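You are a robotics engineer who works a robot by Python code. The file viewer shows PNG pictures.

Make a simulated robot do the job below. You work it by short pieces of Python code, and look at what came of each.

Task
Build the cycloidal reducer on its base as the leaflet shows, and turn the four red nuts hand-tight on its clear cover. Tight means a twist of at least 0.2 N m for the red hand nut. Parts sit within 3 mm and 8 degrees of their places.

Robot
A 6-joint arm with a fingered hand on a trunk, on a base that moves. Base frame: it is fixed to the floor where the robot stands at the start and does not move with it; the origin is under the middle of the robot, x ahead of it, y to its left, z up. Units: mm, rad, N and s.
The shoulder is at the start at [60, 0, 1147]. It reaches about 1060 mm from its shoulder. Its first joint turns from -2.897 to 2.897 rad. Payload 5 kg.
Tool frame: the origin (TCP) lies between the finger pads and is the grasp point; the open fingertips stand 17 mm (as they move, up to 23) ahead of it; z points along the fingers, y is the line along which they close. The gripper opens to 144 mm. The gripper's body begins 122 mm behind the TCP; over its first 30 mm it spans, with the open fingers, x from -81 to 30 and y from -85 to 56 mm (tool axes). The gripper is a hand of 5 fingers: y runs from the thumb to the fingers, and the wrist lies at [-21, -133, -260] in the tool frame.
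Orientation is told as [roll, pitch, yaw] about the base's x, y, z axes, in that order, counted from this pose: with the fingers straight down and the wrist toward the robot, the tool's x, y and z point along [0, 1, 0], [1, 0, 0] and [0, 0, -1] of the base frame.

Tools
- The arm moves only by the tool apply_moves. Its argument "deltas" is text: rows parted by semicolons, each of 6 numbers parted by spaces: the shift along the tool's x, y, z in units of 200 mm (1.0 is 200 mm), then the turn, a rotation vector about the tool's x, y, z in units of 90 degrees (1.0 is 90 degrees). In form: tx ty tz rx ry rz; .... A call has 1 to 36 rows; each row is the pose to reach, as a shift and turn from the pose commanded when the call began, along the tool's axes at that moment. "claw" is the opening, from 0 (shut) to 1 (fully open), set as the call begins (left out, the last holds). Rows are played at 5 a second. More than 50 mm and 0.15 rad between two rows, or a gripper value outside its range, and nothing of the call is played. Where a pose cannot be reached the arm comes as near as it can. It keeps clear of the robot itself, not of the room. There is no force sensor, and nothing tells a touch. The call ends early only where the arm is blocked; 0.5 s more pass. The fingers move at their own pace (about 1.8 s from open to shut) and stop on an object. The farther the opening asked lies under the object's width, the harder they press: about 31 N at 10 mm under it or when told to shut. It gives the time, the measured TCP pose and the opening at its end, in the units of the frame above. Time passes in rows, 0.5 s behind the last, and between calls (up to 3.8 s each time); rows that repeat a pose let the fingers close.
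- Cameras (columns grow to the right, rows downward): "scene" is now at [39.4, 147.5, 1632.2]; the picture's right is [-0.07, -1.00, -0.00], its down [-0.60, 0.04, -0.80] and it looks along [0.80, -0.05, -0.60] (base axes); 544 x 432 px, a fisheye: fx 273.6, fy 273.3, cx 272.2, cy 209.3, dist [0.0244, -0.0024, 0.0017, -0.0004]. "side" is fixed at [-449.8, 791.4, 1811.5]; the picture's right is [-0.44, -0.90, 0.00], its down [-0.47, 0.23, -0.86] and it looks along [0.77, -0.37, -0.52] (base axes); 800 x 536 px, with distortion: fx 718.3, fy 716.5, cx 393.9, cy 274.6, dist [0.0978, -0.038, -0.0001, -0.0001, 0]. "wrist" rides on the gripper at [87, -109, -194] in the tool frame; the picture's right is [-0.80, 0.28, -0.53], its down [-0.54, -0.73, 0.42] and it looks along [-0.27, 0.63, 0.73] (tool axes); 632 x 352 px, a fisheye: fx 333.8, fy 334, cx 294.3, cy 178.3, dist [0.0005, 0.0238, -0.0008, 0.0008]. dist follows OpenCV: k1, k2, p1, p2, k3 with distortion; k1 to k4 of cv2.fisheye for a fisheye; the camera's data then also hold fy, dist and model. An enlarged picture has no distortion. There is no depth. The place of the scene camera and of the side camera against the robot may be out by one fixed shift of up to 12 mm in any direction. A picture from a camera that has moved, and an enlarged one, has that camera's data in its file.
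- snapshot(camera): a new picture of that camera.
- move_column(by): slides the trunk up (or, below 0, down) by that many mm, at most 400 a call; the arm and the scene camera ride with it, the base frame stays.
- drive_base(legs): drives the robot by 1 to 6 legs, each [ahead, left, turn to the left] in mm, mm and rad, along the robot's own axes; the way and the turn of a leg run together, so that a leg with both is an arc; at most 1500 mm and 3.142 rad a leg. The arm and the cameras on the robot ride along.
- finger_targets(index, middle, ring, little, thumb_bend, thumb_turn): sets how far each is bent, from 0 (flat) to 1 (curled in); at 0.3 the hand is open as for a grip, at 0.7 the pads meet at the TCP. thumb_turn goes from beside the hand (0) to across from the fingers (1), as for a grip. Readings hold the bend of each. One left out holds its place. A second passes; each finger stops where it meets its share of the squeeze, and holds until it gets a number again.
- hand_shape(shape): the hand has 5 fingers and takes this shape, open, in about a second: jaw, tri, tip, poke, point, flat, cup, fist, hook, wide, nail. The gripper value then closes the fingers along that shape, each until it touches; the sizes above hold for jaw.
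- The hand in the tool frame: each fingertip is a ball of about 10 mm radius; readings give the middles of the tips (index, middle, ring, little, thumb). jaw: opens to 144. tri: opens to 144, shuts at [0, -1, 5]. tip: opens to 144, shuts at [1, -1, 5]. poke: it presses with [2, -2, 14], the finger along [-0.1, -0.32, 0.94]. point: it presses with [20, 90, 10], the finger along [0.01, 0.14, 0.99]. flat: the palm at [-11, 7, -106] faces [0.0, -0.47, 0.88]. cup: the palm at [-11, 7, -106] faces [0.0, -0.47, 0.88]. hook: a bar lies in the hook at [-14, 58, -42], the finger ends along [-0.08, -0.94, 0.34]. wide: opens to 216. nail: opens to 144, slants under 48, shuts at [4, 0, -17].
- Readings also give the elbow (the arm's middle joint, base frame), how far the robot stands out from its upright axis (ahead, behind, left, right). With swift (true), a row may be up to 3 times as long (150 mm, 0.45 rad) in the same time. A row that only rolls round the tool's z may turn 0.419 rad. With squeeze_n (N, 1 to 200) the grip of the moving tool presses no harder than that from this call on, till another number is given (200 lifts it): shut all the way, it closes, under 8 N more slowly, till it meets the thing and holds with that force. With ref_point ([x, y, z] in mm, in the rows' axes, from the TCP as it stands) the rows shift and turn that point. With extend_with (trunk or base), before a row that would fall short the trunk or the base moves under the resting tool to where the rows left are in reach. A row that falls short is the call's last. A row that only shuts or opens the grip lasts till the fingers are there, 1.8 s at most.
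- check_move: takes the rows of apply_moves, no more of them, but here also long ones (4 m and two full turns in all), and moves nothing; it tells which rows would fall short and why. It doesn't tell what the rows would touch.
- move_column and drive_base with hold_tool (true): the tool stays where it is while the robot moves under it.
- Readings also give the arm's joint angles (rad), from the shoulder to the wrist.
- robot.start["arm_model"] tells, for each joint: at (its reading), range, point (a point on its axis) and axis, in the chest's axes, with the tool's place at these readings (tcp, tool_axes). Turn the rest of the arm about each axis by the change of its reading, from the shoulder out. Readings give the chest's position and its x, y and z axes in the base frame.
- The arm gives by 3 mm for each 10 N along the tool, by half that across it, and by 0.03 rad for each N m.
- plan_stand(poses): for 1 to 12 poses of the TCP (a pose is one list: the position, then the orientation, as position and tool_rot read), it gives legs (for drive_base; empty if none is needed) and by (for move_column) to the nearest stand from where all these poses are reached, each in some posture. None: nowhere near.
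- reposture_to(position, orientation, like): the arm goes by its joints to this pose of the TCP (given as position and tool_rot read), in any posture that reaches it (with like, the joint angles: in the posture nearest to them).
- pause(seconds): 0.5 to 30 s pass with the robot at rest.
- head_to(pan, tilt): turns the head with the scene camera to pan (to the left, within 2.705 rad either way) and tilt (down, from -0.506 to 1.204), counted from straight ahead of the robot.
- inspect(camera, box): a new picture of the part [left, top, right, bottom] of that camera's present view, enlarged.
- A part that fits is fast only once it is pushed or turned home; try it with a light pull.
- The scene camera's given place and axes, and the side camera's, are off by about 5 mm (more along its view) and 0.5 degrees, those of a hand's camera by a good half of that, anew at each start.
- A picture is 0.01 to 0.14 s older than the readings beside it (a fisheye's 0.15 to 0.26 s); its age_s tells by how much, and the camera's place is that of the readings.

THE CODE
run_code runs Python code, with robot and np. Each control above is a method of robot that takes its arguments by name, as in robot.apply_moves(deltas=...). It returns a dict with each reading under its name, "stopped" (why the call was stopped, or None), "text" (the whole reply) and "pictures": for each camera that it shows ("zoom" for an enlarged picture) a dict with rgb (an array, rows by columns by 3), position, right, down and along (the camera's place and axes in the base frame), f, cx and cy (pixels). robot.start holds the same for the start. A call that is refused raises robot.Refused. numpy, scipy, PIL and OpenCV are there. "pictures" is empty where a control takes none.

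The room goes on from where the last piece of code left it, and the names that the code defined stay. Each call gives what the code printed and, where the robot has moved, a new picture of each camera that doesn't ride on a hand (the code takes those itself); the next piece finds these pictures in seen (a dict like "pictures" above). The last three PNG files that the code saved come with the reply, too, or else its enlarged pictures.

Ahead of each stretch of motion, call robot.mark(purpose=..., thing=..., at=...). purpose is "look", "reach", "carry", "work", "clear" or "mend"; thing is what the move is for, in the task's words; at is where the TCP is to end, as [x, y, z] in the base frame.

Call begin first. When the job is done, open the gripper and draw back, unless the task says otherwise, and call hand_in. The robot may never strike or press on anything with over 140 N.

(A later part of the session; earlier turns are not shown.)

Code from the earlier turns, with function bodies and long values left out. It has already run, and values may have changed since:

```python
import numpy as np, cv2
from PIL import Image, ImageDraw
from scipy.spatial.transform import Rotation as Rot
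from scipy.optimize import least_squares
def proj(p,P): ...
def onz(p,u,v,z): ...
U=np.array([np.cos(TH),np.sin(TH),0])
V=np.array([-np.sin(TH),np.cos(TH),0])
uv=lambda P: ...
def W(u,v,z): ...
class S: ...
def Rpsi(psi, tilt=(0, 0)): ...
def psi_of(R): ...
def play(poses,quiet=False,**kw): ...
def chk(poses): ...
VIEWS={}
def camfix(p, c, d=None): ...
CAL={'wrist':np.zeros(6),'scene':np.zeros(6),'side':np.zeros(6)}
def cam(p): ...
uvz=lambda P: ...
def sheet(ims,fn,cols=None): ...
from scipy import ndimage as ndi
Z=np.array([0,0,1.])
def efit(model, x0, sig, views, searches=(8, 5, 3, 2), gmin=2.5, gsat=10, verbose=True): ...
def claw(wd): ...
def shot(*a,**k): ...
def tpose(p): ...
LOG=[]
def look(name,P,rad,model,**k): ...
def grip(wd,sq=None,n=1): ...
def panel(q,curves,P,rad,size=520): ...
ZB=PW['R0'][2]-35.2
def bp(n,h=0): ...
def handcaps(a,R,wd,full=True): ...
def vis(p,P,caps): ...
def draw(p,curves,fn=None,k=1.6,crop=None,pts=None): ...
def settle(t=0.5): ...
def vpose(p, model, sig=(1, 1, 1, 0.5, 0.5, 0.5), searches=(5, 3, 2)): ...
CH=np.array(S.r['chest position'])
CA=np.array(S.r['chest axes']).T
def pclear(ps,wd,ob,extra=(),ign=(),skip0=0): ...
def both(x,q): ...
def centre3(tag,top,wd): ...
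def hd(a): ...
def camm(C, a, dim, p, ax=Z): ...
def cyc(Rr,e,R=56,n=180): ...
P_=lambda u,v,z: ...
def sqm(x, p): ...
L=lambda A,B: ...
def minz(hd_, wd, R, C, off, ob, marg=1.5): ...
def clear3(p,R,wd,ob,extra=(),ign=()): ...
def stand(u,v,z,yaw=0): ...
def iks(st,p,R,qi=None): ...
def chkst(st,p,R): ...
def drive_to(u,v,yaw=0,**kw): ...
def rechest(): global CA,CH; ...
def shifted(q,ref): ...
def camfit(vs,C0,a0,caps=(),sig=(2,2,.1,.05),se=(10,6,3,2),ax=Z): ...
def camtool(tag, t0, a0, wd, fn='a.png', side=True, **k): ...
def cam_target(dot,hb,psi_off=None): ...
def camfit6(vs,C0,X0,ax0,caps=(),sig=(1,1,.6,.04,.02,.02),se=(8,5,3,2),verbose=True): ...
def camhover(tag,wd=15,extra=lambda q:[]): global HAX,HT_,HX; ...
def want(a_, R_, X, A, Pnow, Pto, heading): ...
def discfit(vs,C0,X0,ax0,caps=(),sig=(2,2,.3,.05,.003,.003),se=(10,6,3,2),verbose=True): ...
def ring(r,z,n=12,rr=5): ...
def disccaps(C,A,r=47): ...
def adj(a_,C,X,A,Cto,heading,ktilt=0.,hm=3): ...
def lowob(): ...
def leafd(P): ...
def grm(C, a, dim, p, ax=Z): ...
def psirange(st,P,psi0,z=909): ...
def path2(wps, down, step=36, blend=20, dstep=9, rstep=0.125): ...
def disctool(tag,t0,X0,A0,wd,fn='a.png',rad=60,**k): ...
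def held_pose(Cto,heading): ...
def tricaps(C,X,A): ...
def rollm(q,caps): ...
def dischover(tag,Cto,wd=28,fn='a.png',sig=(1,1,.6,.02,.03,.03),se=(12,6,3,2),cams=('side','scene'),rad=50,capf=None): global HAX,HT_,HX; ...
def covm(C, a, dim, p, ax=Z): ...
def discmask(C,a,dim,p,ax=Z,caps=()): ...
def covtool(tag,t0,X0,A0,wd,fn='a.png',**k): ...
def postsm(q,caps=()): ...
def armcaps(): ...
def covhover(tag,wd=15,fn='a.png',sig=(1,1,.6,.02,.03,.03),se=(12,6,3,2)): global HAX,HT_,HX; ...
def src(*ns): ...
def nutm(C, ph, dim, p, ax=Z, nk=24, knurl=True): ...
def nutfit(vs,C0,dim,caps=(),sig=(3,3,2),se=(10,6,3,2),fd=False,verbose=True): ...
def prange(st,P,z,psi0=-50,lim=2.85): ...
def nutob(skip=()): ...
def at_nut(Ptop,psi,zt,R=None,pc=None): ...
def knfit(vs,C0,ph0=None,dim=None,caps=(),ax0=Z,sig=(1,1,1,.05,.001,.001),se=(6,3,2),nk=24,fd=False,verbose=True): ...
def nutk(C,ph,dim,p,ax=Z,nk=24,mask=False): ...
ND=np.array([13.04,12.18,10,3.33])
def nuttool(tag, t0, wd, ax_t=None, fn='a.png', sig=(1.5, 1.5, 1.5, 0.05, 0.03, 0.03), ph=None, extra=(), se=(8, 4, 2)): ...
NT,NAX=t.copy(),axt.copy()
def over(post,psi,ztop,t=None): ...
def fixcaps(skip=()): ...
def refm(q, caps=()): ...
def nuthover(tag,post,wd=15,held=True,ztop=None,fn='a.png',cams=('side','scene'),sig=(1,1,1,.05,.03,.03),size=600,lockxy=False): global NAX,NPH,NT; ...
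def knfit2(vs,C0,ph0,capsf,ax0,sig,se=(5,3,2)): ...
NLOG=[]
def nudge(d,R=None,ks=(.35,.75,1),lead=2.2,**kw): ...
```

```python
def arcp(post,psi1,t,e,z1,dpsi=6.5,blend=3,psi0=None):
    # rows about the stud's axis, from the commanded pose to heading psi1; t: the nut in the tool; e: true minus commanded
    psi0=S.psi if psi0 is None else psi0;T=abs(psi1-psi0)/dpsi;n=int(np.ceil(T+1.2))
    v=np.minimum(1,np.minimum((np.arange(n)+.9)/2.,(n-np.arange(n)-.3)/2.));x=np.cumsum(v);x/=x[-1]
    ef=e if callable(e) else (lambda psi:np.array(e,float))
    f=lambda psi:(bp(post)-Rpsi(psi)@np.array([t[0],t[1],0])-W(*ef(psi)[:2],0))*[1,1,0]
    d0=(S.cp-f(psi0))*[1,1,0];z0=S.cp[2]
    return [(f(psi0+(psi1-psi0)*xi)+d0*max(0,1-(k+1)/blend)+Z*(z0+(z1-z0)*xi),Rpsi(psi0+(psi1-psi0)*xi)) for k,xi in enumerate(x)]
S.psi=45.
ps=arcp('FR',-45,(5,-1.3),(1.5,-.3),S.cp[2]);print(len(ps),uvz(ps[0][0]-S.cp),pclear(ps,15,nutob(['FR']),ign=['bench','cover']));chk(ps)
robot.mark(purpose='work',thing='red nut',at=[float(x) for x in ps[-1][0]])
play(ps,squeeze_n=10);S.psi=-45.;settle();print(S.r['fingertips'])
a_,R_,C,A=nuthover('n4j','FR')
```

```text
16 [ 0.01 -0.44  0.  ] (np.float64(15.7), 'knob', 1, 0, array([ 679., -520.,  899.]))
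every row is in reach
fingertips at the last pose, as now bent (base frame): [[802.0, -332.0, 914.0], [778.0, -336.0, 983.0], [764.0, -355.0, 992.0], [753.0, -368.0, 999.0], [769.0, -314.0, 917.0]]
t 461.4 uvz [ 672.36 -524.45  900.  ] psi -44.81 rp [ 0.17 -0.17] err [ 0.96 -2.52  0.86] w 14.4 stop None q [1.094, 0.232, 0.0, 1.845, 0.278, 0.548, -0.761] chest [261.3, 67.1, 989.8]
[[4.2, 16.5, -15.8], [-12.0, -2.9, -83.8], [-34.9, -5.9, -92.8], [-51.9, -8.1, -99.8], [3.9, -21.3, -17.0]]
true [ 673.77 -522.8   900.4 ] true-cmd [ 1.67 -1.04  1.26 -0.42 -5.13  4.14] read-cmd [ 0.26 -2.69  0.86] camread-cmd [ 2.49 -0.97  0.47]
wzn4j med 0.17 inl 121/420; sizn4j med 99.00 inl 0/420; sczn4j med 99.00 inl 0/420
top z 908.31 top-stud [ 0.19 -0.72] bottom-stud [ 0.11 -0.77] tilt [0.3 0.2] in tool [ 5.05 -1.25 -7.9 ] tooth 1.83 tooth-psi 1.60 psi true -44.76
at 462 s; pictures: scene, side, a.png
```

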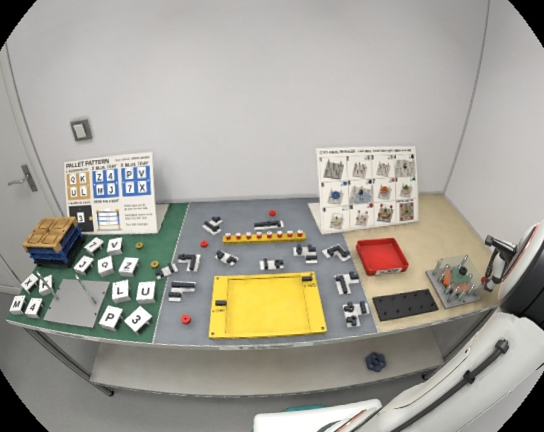

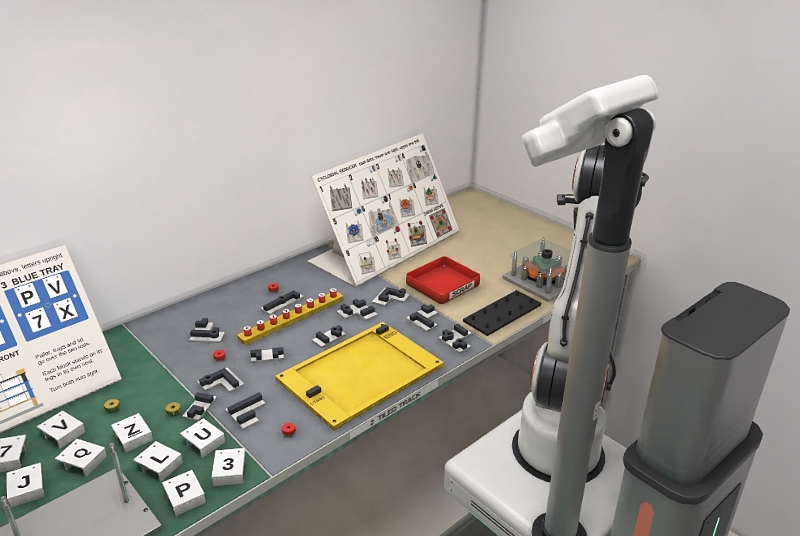

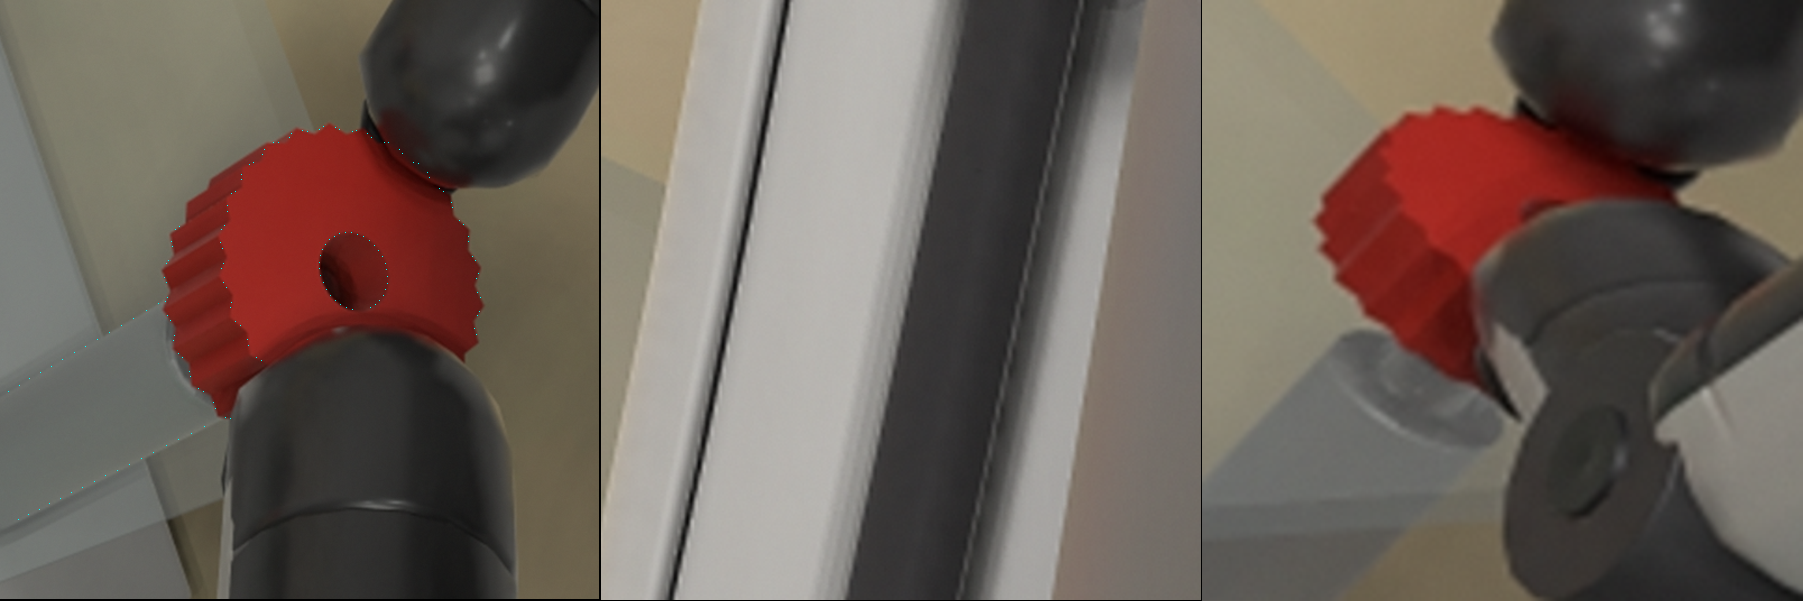

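```python
def redness(q):
    I=q['rgb'].astype(float);return (I[...,0]-np.maximum(I[...,1],I[...,2]))/(I[...,0]+15)
def redmask(q,c,k=7,thr=.35):
    if 'red_' not in q: q['red_']=ndi.maximum_filter(ndi.gaussian_filter(redness(q),1),2*k+1)
    u=proj(q,c);return (ndi.map_coordinates(q['red_'],[u[:,1],u[:,0]],order=0,mode='constant')>thr)*1.
def nuton(tag,post,ztop,wd=15,fn='a.png',cams=('side','scene'),size=600,new=True,lock=True):
    # a nut that is on its thread: height and tooth phase
    global NT,NAX,NPH
    C0=np.r_[bp(post)[:2],ztop];ex=handcaps(S.p,S.R,wd)+[(C0-Z*5,C0-Z*6,14.5)];ac=[(a,b,r-12) for a,b,r in armcaps()]
    p=look('w'+tag,(bp('shaft',45)*.6+bp(post,45)*.4),118,lambda q:refm(q,ex),verbose=False);a,R=tpose(p)
    vs=[cam(shot('wz'+tag,'wrist',C0-Z*8,27))]
    for c in cams:
        ref=vpose(shot(c[:2]+tag,c,bp('shaft',50),115 if c=='side' else 100),lambda q:refm(q,ex+ac));vs.append(shifted(shot(c[:2]+'z'+tag,c,C0-Z*10,42 if c=='side' else 30),ref))
    hc=[(x,y,r-1) for x,y,r in handcaps(a,R,wd)]+fixcaps([post])
    mk=lambda q,c:vis(q,c,hc)*redmask(q,c)
    M={id(q):[mk(q,c) for c in nutm(C0,0,ND,q,Z,knurl=False)] for q in vs};sx=.12 if lock else 1.5
    x=efit(lambda x,q:list(zip(nutm(C0+U*x[0]+V*x[1]+Z*x[2],0,ND,q,Z,knurl=False),M[id(q)])),np.zeros(3),[sx,sx,3],vs,(20,12,7,5),gmin=1,gsat=5,verbose=False)
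    C1=C0+U*x[0]+V*x[1]+Z*x[2]
    _,ph,_,_,_=knfit(vs[:1],C1,None,ND,hc,Z,sig=(.5,.5,.5,.05,.001,.001),se=(6,3),verbose=False)
    C1=C1 if not lock else np.r_[C0[:2],C1[2]]
    M={id(q):[mk(q,c)*m for c,m in zip(nutk(C1,ph,ND,q),nutk(C1,ph,ND,q,Z,24,True))] for q in vs}
    g=lambda x,q:list(zip(nutk(C1+U*x[0]+V*x[1]+Z*x[2],ph+x[3],ND,q),M[id(q)]))
    x=efit(g,np.zeros(4),[sx/3,sx/3,1,.05],vs,(6,4,3,2),gmin=1,gsat=5);C=C1+U*x[0]+V*x[1]+Z*x[2];NPH=ph+x[3];NT=t=R.T@(C-a);NAX=R.T@Z
    print('top z %.2f'%C[2],'top-stud',(uv(C)-uv(bp(post))).round(2),'in tool',t.round(2),'tooth %.2f'%(np.degrees(NPH)%15),'tooth-psi %.2f'%((np.degrees(NPH)-psi_of(R))%15),'psi true %.2f'%psi_of(R),'tips',S.r['fingertips'][0],S.r['fingertips'][4])
    NLOG.append(dict(tag=tag,post=post,cp=S.cp.copy(),cR=S.cR.copy(),a=a,R=R,C=C,A=Z,ph=NPH,t=t,tips=np.array(S.r['fingertips']),q=np.array(S.r['joint angles'])))
    if fn: sheet([panel(q,g(x,q)+refm(q,ex+(ac if q['cam']!='wrist' else [])),C-Z*9,26,size) for q in vs],fn)
    return a,R,C
a_,R_,C=nuton('n4k','FR',909)
rows=[]
for nm,cp_,e,_,_ in LOG:
    if nm in VIEWS and 'cR' in VIEWS[nm]: rows.append((nm,round(psi_of(VIEWS[nm]['cR'])),cp_.round(0),e[:3].round(1)))
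for r in rows[::3]: print(*r)
```

```text
true [ 673.76 -522.8   900.42] true-cmd [ 1.66 -1.04  1.28 -0.41 -5.14  4.18] read-cmd [ 0.26 -2.69  0.86] camread-cmd [ 2.49 -0.97  0.47]
wzn4k med 0.46 inl 109/420; sizn4k med 99.00 inl 0/420; sczn4k med 0.65 inl 62/420
top z 909.45 top-stud [0.03 0.02] in tool [ 5.47 -1.87 -9.03] tooth 2.05 tooth-psi 1.82 psi true -44.76 tips [4.2, 16.5, -15.8] [3.9, -21.3, -17.0]
w4 25 [ 677. -344.  859.] [1.  0.3 2.5]
w7 35 [ 709. -409.  900.] [-0.3 -1.1  1.4]
w11 45 [ 777. -496.  905.] [-0.6  0.2  0.5]
w13c 44 [ 734. -517.  905.] [-0.3 -0.4  0.3]
w16 -42 [ 688. -497.  899.] [-0.6 -1.5  0.8]
w19 -32 [ 679. -449.  902.] [-0.8 -1.   0.3]
w23a -30 [ 720. -185.  867.] [-0.7  0.3  0.9]
w26 -25 [ 774. -340.  833.] [ 0.2 -0.3  3.5]
w30 65 [ 772. -343.  845.] [-0.2 -1.5  0.6]
w34 90 [ 699. -173.  846.] [-0.9  0.3  0.1]
w37 0 [ 698. -157.  840.] [-0.5 -0.9  3.3]
w40 0 [ 699. -157.  839.] [0.5 2.1 1.2]
w44 65 [ 760. -411.  905.] [-0.7  0.4  1.1]
w49 -10 [ 718. -437.  912.] [-1.1  0.3  0.3]
w52 -30 [ 721. -304.  859.] [-0.7 -0.3  1.7]
w56 -55 [ 720. -261.  858.] [-0.8  0.1  1.7]
w59 -60 [ 716. -485.  906.] [ 0.  -0.9  0.7]
wn6b 10 [ 837. -360.  816.] [-1.1 -2.   1.2]
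wn13 -68 [ 675. -403.  955.] [ 0.1  0.3 -0.1]
wc1e -16 [ 734. -468.  907.] [-0.4 -0.2 -0.2]
wb5 -31 [ 731. -469.  890.] [-1.3  1.8  1.4]
wc2e 31 [ 736. -459.  907.] [-0.9  0.5  1.8]
wo6 32 [ 735. -460.  889.] [ 1.5 -0.1  0.9]
wg4 -58 [ 730. -465.  905.] [1.7 0.4 0.4]
wg7 -60 [ 729. -465.  876.] [ 1.6 -0.1  1.1]
wv6 -51 [ 730. -466.  907.] [1.6 0.9 1.9]
wn4p 0 [ 725. -650.  837.] [1.6 0.2 0.2]
wn4g 45 [ 679. -519.  907.] [ 1.3 -0.6  1.1]
wn4j -45 [ 672. -522.  899.] [ 1.7 -1.   1.3]
at 462 s; pictures: a.png
```

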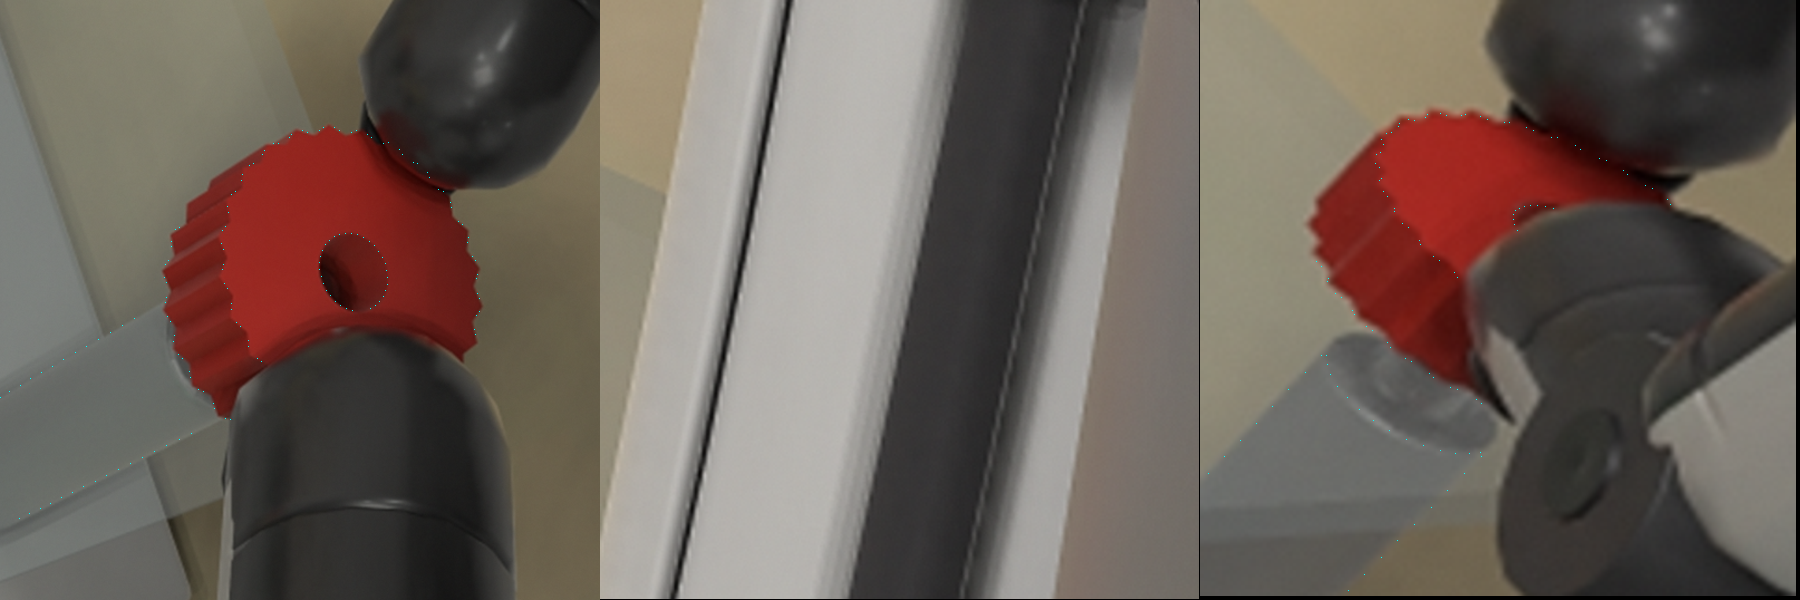

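```python
ps=arcp('FR',-190,(5.1,-1.4),(1.5,-.5),S.cp[2]-.4);print(len(ps),pclear(ps,15,nutob(['FR']),ign=['bench','cover']));chk(ps)
o=prange((CH,CA),bp('FR'),899)
for k in (-170,-180,-190,-200,50,60): print(k,o.get(k))
```

```text
24 (np.float64(13.6), 'knob', 4, 15, array([ 671., -514.,  899.]))
every row is in reach
fingertips at the last pose, as now bent (base frame): [[770.0, -323.0, 915.0], [787.0, -305.0, 983.0], [788.0, -282.0, 992.0], [789.0, -264.0, 999.0], [807.0, -318.0, 916.0]]
-170 [ 0.79  0.72  0.    1.12 -1.23  2.09  1.52]
-180 [ 0.81  0.8   0.    1.   -1.28  2.27  1.52]
-190 [ 0.83  0.87  0.    0.87 -1.36  2.48  1.49]
-200 [ 0.85  0.95  0.    0.73 -1.5   2.73  1.41]
50 [ 1.16  0.8   0.    0.99 -0.11  2.03 -2.75]
60 [ 1.14  0.87  0.    0.86 -0.27  2.23 -2.96]
at 462 s; pictures: scene, side
```

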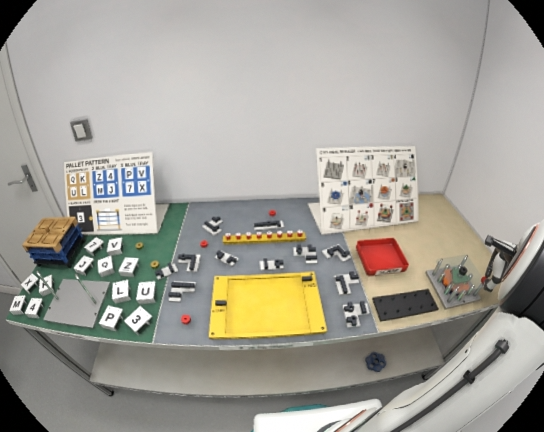

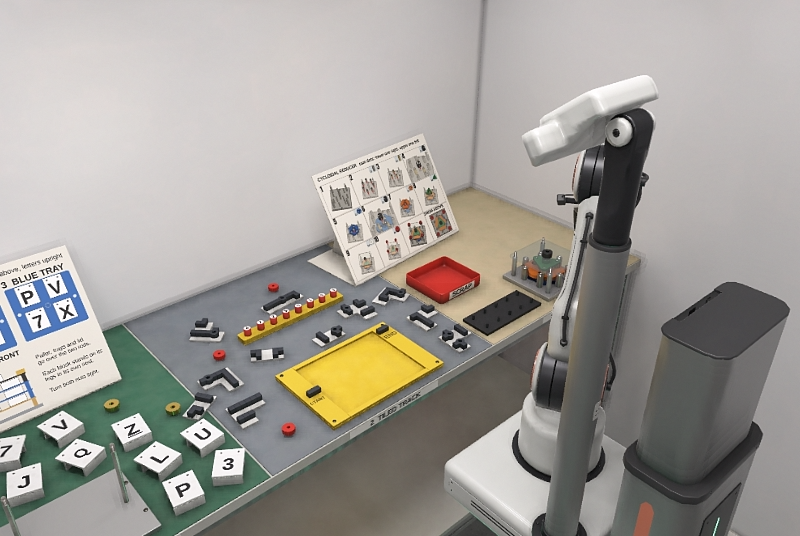

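```python
robot.mark(purpose='work',thing='red nut',at=[float(x) for x in ps[-1][0]])
play(ps);S.psi=-190.;settle()
a_,R_,C=nuton('n4l','FR',908.5)
draw(cam(VIEWS['wn4l']),refm(cam(VIEWS['wn4l']),handcaps(a_,R_,15)),'b.png',1.1)
```

```text
t 467.1 uvz [ 676.06 -512.4   900.6 ] psi -190.11 rp [ 0.06 -0.29] err [ 1.92 -0.05  1.86] w 13.8 stop None q [0.822, 0.841, 0.0, 0.913, -1.344, 2.454, 1.518] chest [263.3, 66.9, 989.8]
true [ 676.13 -511.93  900.02] true-cmd [ 1.92 -0.09  1.29 -1.23  6.11 -2.33] read-cmd [ 1.84 -0.56  1.86] camread-cmd [ 1.45 -0.71  1.37]
wzn4l med 0.48 inl 104/420; sizn4l med 99.00 inl 0/420; sczn4l med 99.00 inl 0/420
top z 908.90 top-stud [-0.04 -0.02] in tool [ 5.6  -0.98 -8.88] tooth 6.18 tooth-psi 1.31 psi true -190.13 tips [3.6, 17.1, -15.4] [3.9, -21.3, -17.0]
at 468 s; pictures: scene, side, a.png, b.png
```

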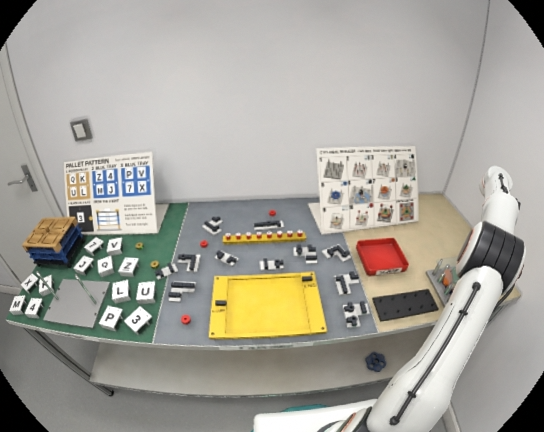

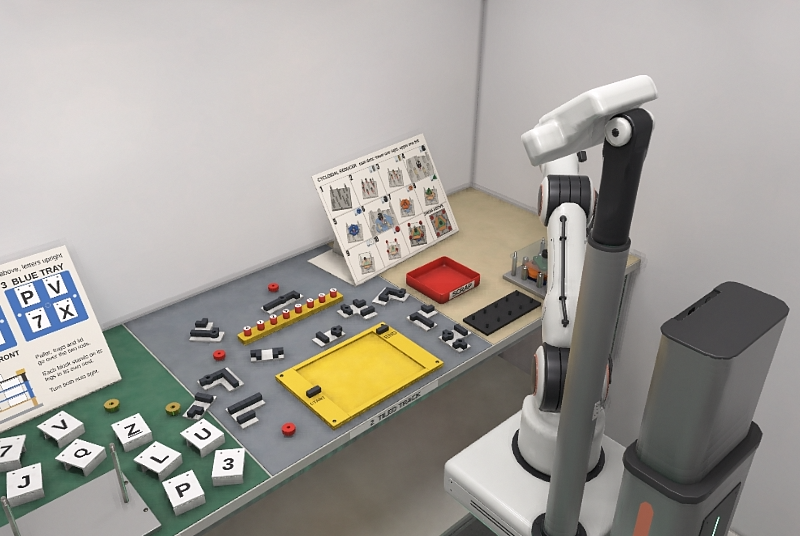

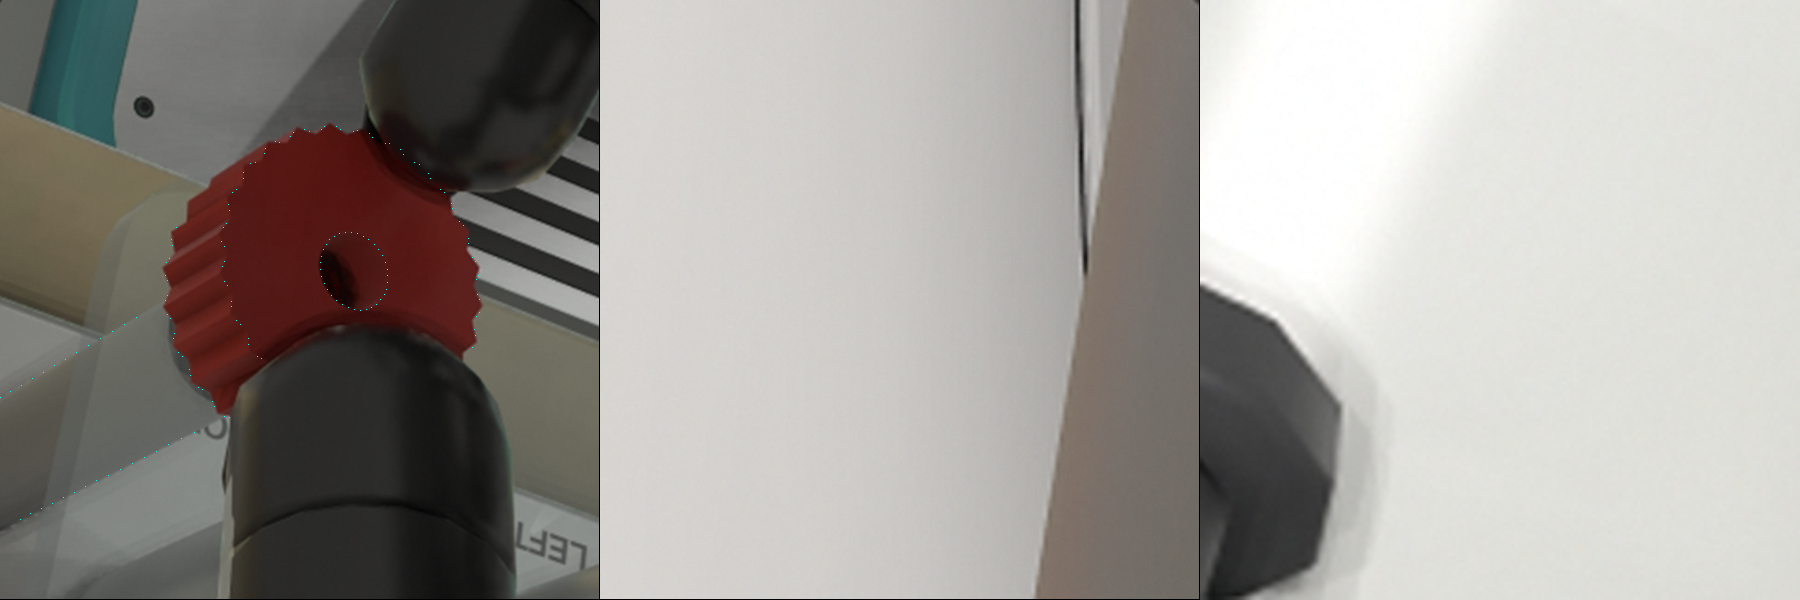

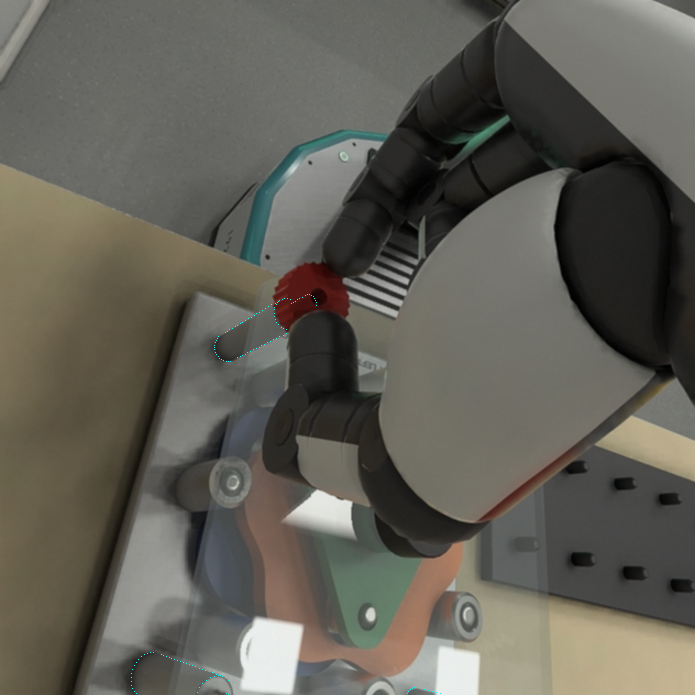

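```python
def back(post,psi1,z1,t=(4.2,-1.2),e=(1.5,-.3),wd=29):
    ps=[(S.cp,S.cR)]+arcp(post,psi1,t,e,z1,dpsi=8.3)
    robot.mark(purpose='reach',thing='red nut',at=[float(x) for x in ps[-1][0]])
    play(ps,claw=claw(wd),squeeze_n=200);S.psi=psi1
def stroke(post,psi1,z1,sq=10,t=(4.4,-1.4),e=(1.5,-.4),dpsi=7.6,close=True):
    ps=([(S.cp,S.cR)] if close else [])+arcp(post,psi1,t,e,z1,dpsi=dpsi)
    robot.mark(purpose='work',thing='red nut',at=[float(x) for x in ps[-1][0]])
    play(ps,claw=0,squeeze_n=sq);S.psi=psi1
back('FR',52,897.8);settle()
a_,R_,C=nuton('n4m','FR',908.9,wd=29)
```

```text
t 475.3 uvz [ 679.85 -520.17  897.1 ] psi 52.19 rp [-0.06  0.11] err [ 1.37 -0.89 -0.7 ] w 30.1 stop None q [1.155, 0.812, 0.0, 0.967, -0.138, 2.07, -2.791] chest [263.2, 66.4, 989.7]
true [ 680.54 -518.9   897.78] true-cmd [ 1.78  0.05 -0.02  0.36  1.32  2.39] read-cmd [ 1.02 -1.1  -0.6 ] camread-cmd [ 0.85  0.69 -0.35]
wzn4m med 0.47 inl 114/420; sizn4m med 0.52 inl 110/420; sczn4m med 0.61 inl 135/420
top z 909.06 top-stud [ 0.02 -0.04] in tool [  4.18  -1.66 -11.27] tooth 6.34 tooth-psi 14.21 psi true 52.14 tips [4.0, 24.9, -16.2] [2.8, -26.1, -17.5]
at 476 s; pictures: scene, side, a.png
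```

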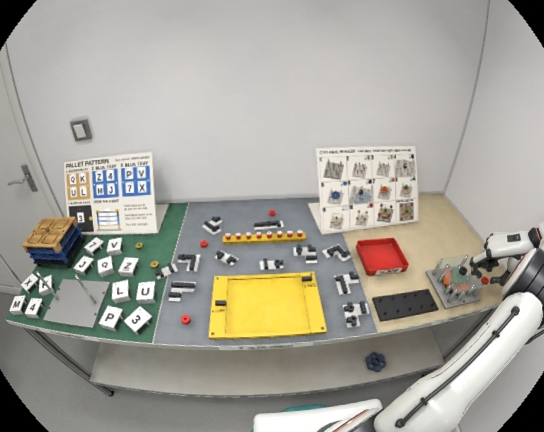

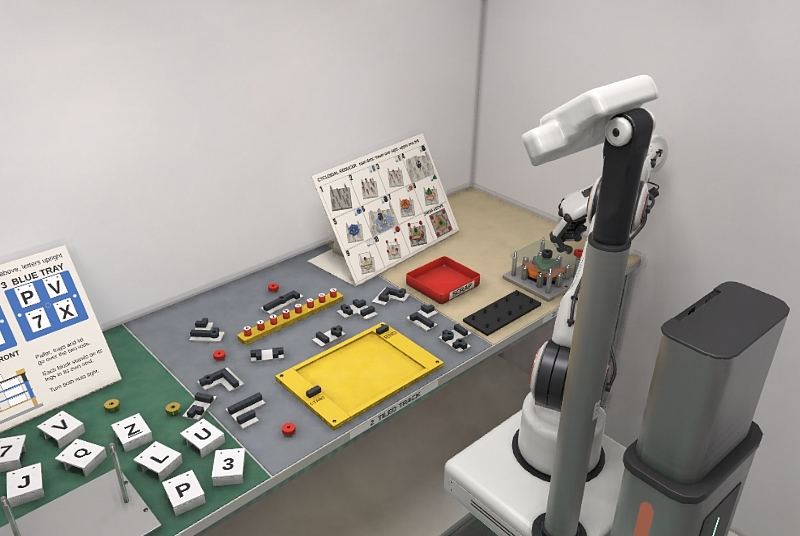

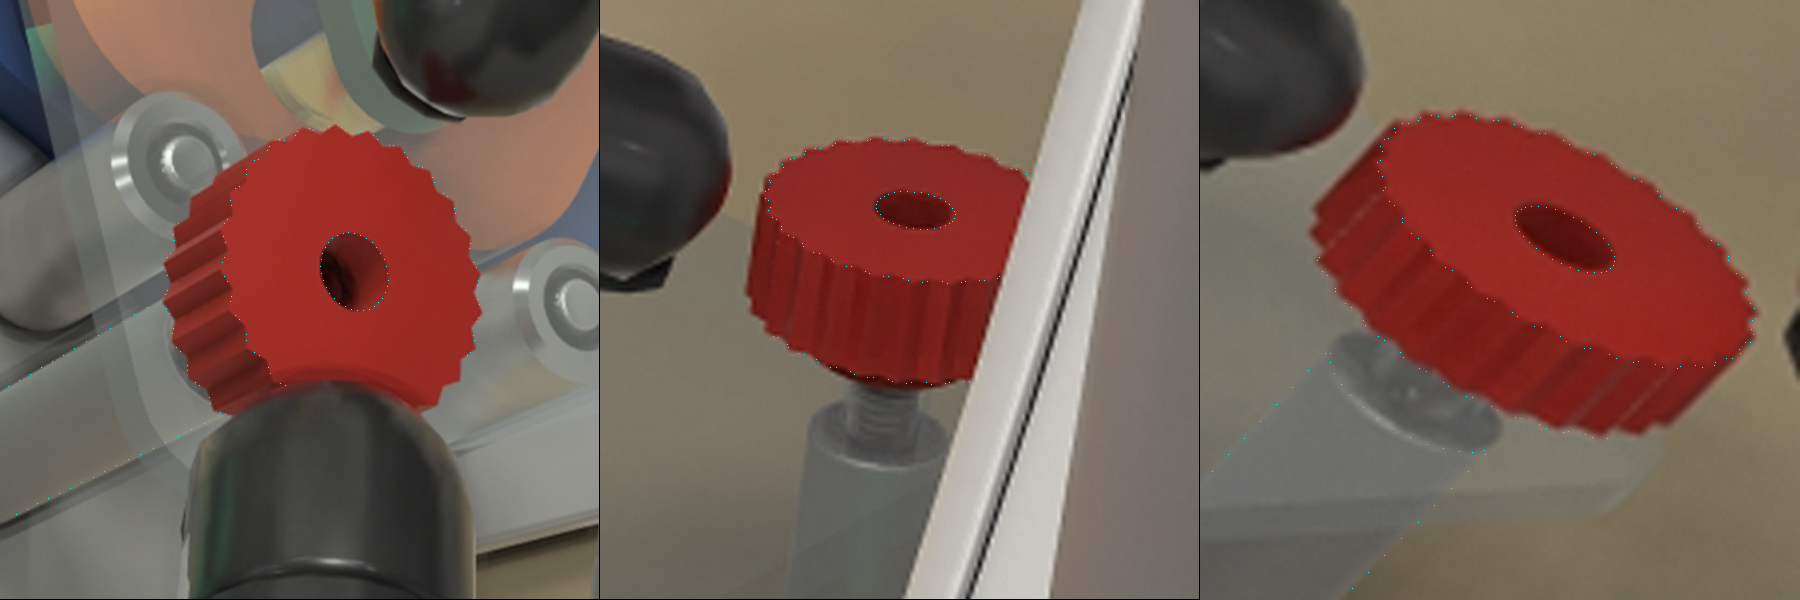

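```python
def back(post,psi1,z1,t=(4.2,-1.2),e=(1.6,-.2),wd=29):
    ps=[(S.cp,S.cR)]+arcp(post,psi1,t,e,z1,dpsi=8.3)
    robot.mark(purpose='work',thing='red nut',at=[float(x) for x in ps[-1][0]])
    play(ps,claw=claw(wd),squeeze_n=200);S.psi=psi1
stroke('FR',-193,897.6);settle()
a_,R_,C=nuton('n4n','FR',908.3,cams=());print(S.r['width'])
```

```text
t 483.9 uvz [ 675.08 -513.69  900.  ] psi -192.75 rp [0.23 0.17] err [ 1.01 -0.85  2.4 ] w 15.4 stop None q [0.829, 0.857, 0.0, 0.887, -1.354, 2.496, 1.525] chest [263.3, 67.1, 989.8]
true [ 676.49 -512.43  899.22] true-cmd [ 2.16  0.17  1.62 -0.64  0.55  4.85] read-cmd [ 0.75 -1.08  2.4 ] camread-cmd [ 2.58 -1.21  1.67]
wzn4n med 0.46 inl 104/420
top z 908.07 top-stud [-0.09 -0.07] in tool [ 5.21 -0.78 -8.84] tooth 3.54 tooth-psi 1.27 psi true -192.72 tips [4.2, 17.5, -15.1] [4.4, -21.7, -17.7]
15.4
at 484 s; pictures: scene, side, a.png
```

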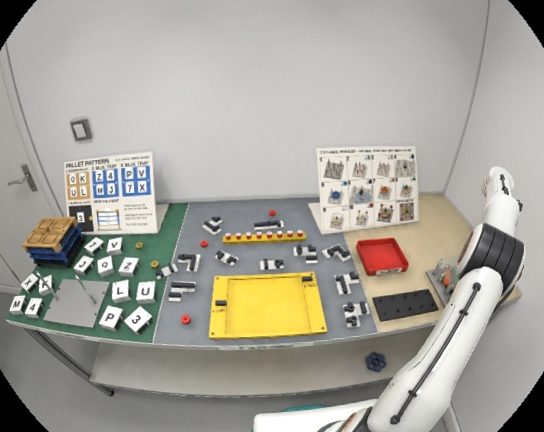

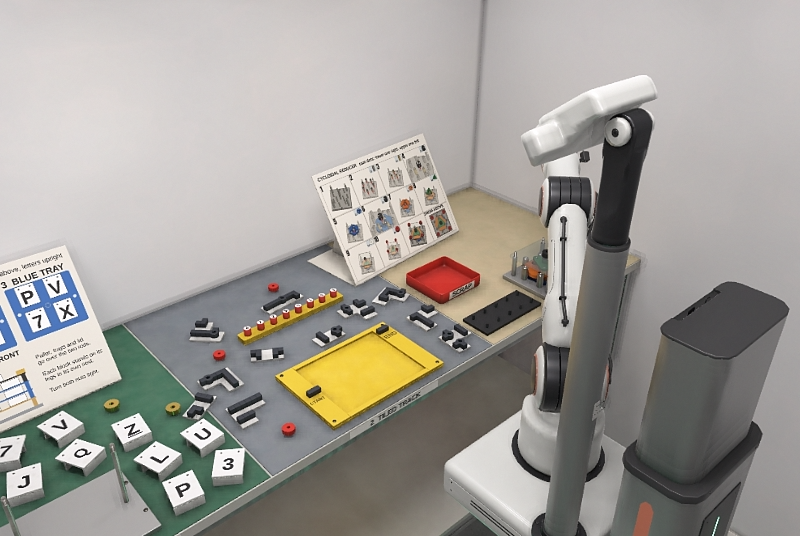

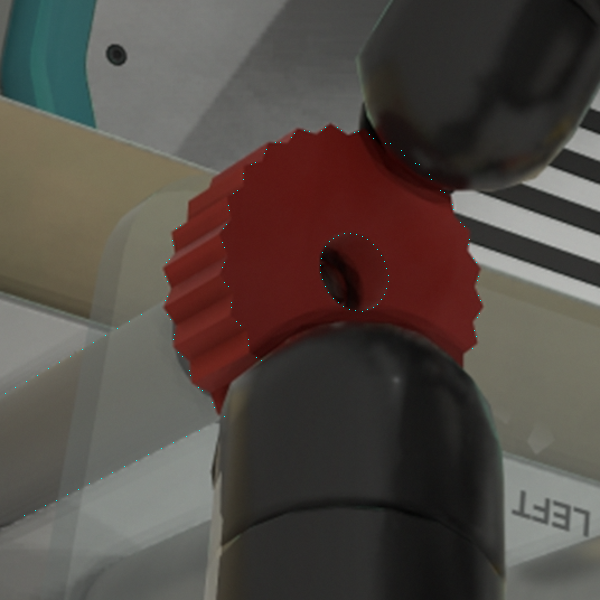

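```python
back('FR',52,897.6);settle()
a_,R_,C=nuton('n4o','FR',908.2,wd=29,fn='b.png')
stroke('FR',-193,896.8);settle()
a_,R_,C=nuton('n4p','FR',907.4,cams=());print(S.r['width'])
```

```text
t 492.2 uvz [ 679.37 -519.62  896.4 ] psi 52.08 rp [-0.17  0.06] err [ 0.84 -0.37 -1.2 ] w 29.6 stop None q [1.155, 0.812, 0.0, 0.967, -0.134, 2.066, -2.789] chest [263.3, 66.4, 989.7]
true [ 680.89 -519.72  898.17] true-cmd [ 2.23 -0.68  0.57 -0.02 -1.2   0.91] read-cmd [ 0.52 -0.52 -1.1 ] camread-cmd [ 1.26 -0.8   0.44]
wzn4o med 0.51 inl 122/420; sizn4o med 0.72 inl 97/420; sczn4o med 0.64 inl 137/420
top z 908.33 top-stud [ 0.05 -0.21] in tool [  4.81  -1.33 -10.17] tooth 3.62 tooth-psi 11.57 psi true 52.05 tips [2.5, 25.1, -15.9] [3.7, -26.4, -17.5]
t 500.8 uvz [ 674.84 -513.83  899.1 ] psi -192.92 rp [ 0.29 -0.11] err [ 0.81 -1.05  2.3 ] w 16.6 stop None q [0.831, 0.86, 0.0, 0.881, -1.36, 2.499, 1.525] chest [263.3, 66.9, 989.8]
true [ 675.9  -513.34  898.7 ] true-cmd [ 1.56 -0.74  1.9  -4.13  3.97  2.1 ] read-cmd [ 0.5  -1.22  2.3 ] camread-cmd [ 1.33 -0.56  2.22]
wzn4p med 0.49 inl 103/420
top z 907.93 top-stud [0.02 0.04] in tool [ 4.09 -1.22 -9.21] tooth 8.42 tooth-psi 6.30 psi true -192.88 tips [4.0, 17.5, -16.1] [3.0, -22.2, -18.5]
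16.6
at 501 s; pictures: scene, side, b.png, a.png
```

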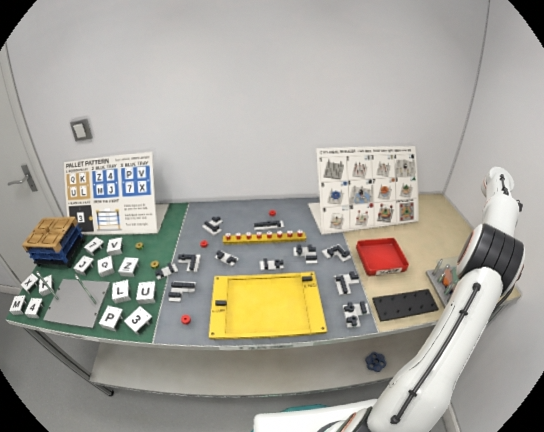

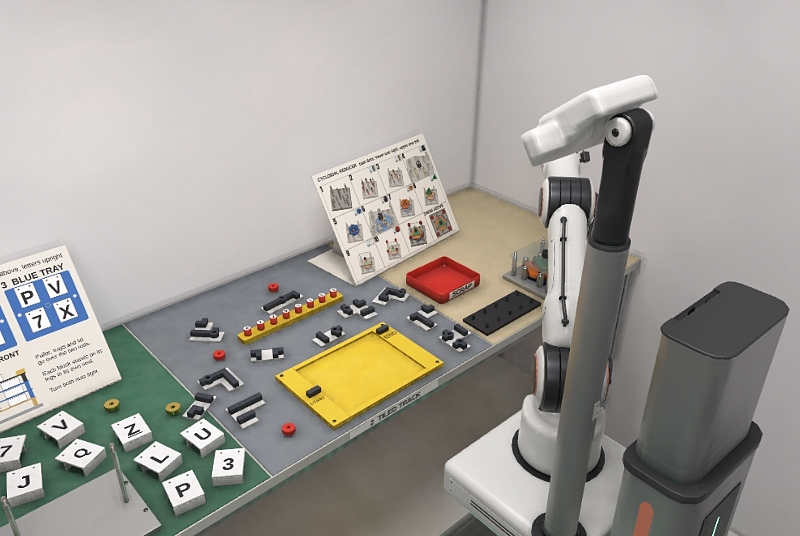

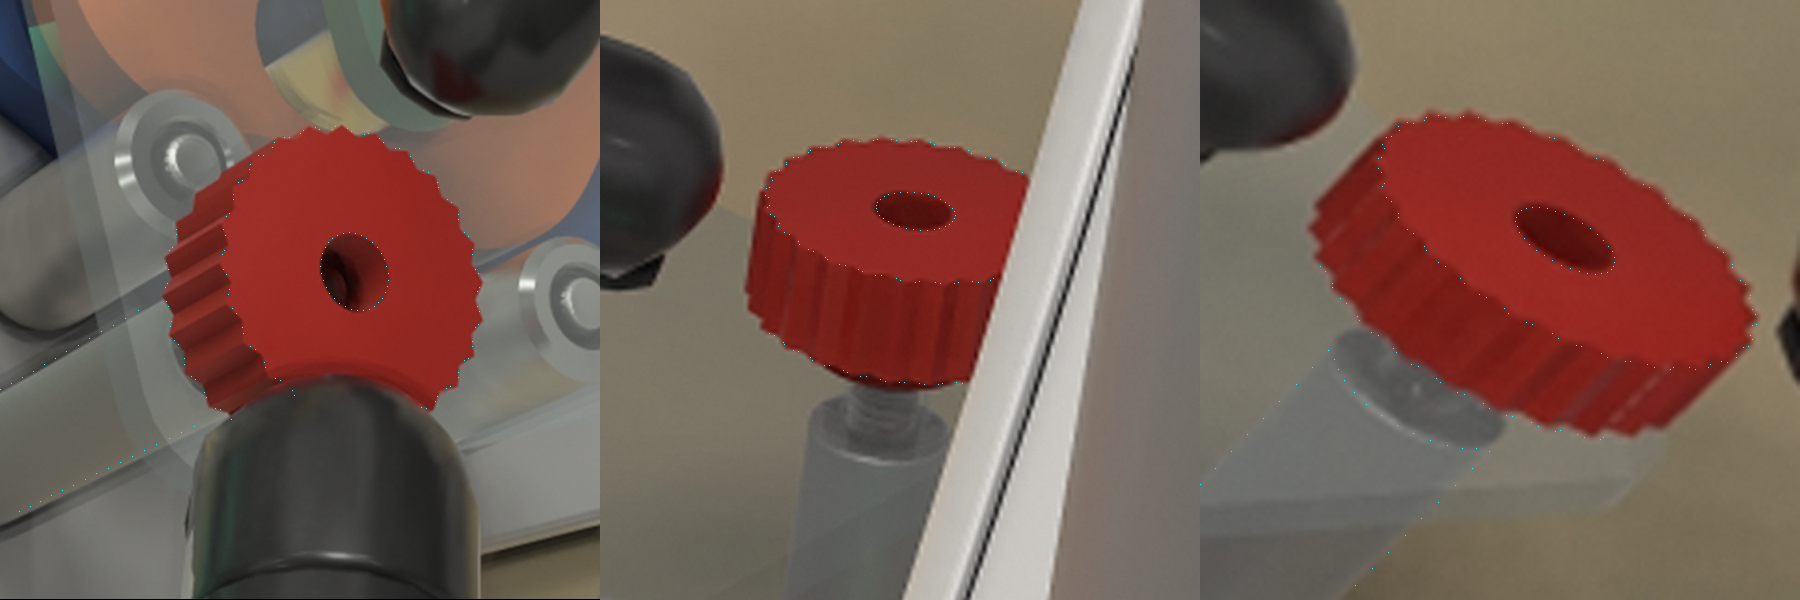

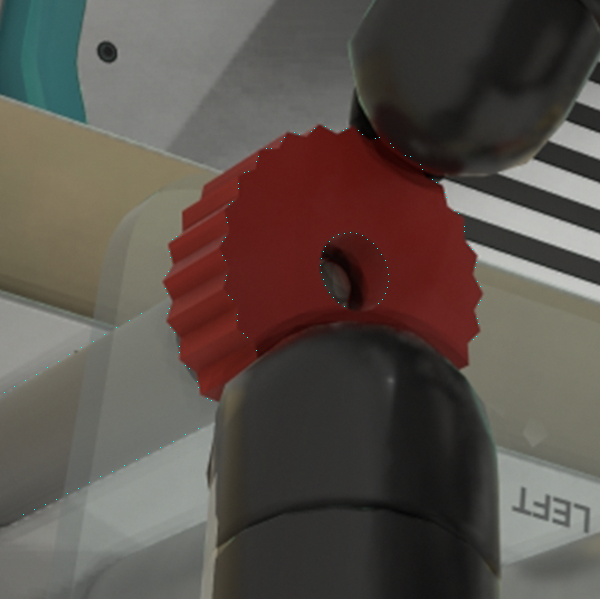

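```python
import cv2
def wpair(tag): return shot(tag,'wrist',box=[60,10,400,350])
def dpose(p0,p1,a,R,fn=None,verbose=True):
    # small move of the tool between two wrist pictures (same box), from corners on the bench and the floor
    g=lambda p:cv2.cvtColor(np.ascontiguousarray(p['rgb']),cv2.COLOR_RGB2GRAY);I0,I1=g(p0),g(p1)
    q=camfix(p0,CAL['wrist']);Rd=R@p0['tR'].T;q=dict(q,position=a+Rd@(q['position']-p0['tp']),right=Rd@q['right'],down=Rd@q['down'],along=Rd@q['along'])
    c=cv2.goodFeaturesToTrack(cv2.GaussianBlur(I0,(0,0),1.2),900,.002,7,blockSize=7);c1,st,er=cv2.calcOpticalFlowPyrLK(I0,I1,c,None,winSize=(17,17),maxLevel=2,criteria=(3,60,.001))
    cb,_,_=cv2.calcOpticalFlowPyrLK(I1,I0,c1,None,winSize=(17,17),maxLevel=2,criteria=(3,60,.001));ok=(st[:,0]>0)&(np.linalg.norm(cb-c,axis=2)[:,0]<.15);c,c1=c[ok,0],c1[ok,0]
    P=[];b=uv(bp('shaft'))
    for u_,v_ in c:
        X=onz(q,u_,v_,865.)
        if np.abs(uv(X)-b).max()>62:
            X=onz(q,u_,v_,ZB)
            if np.abs(uv(X)-b).max()>76:
                X=onz(q,u_,v_,822.)
                if uv(X)[0]<618: X=onz(q,u_,v_,250.)
        P.append(X)
    P=np.array(P);m=vis(q,P,[(x,y,r+9) for x,y,r in handcaps(a,R,26)]+[(a+Z*5,a+Z*6,22)])>0;m&=(P-q['position'])@q['along']>0;P,c,c1=P[m],c[m],c1[m]
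    f=lambda x:(proj(q,(P-a-x[:3])@Rot.from_rotvec(x[3:]/1000).as_matrix()+a)-c1-(proj(q,P)-c)).ravel()
    s=least_squares(f,np.zeros(6),loss='cauchy',f_scale=.15);r=np.linalg.norm(s.fun.reshape(-1,2),axis=1);sd=np.sqrt(np.diag(np.linalg.inv(s.jac.T@s.jac)))*.15
    if verbose: print('n',len(P),'med res %.2f'%np.median(r),'shift uvz',uvz(s.x[:3]).round(2),'turn uvz mrad',uvz(s.x[3:]).round(2),'sd',sd.round(2))
    if fn:
        im=np.ascontiguousarray(p0['rgb']).copy()
        for x,y,k in zip(c,c1,r): cv2.line(im,tuple(np.int32(x)),tuple(np.int32(x+(y-x)*10)),(0,255,0) if k<.3 else (255,0,255),1)
        Image.fromarray(im).resize((1000,1000)).save(fn)
    return s.x
p0_=wpair('wp0');j0=np.array(S.r['joint angles']);
robot.mark(purpose='work',thing='red nut',at=[float(x) for x in S.cp])
grip(29,200);p1_=wpair('wp1');print(np.array(S.r['joint angles'])-j0)
x=dpose(p0_,p1_,a_,R_,'b.png')
a_,R_,C=nuton('n4q','FR',907.8,wd=29,cams=())
```

```text
t 503.4 uvz [ 673.86 -513.25  897.4 ] psi -192.86 rp [ 0.17 -0.06] err [-0.29 -0.75  0.6 ] w 29.4 stop None q [0.831, 0.864, 0.0, 0.878, -1.361, 2.505, 1.517] chest [263.5, 66.8, 989.7]
[3.2, 25.0, -16.0] [2.4, -26.3, -18.8]
[ 0.    0.    0.   -0.    0.    0.   -0.01]
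n 81 med res 0.31 shift uvz [ 0.16  0.84 -1.61] turn uvz mrad [ 3.15 -0.85  0.19] sd [0.05 0.12 0.22 0.28 0.12 0.11]
true [ 677.13 -513.7   897.86] true-cmd [ 2.8  -1.1   1.06 -1.42  2.59  1.23] read-cmd [-0.48 -0.64  0.6 ] camread-cmd [ 2.29 -2.13  1.44]
wzn4q med 0.54 inl 105/420
top z 908.88 top-stud [-0.12 -0.09] in tool [  4.14   0.15 -11.01] tooth 8.36 tooth-psi 6.29 psi true -192.93 tips [3.2, 25.0, -16.0] [2.4, -26.3, -18.8]
at 503 s; pictures: scene, side, b.png, a.png
```

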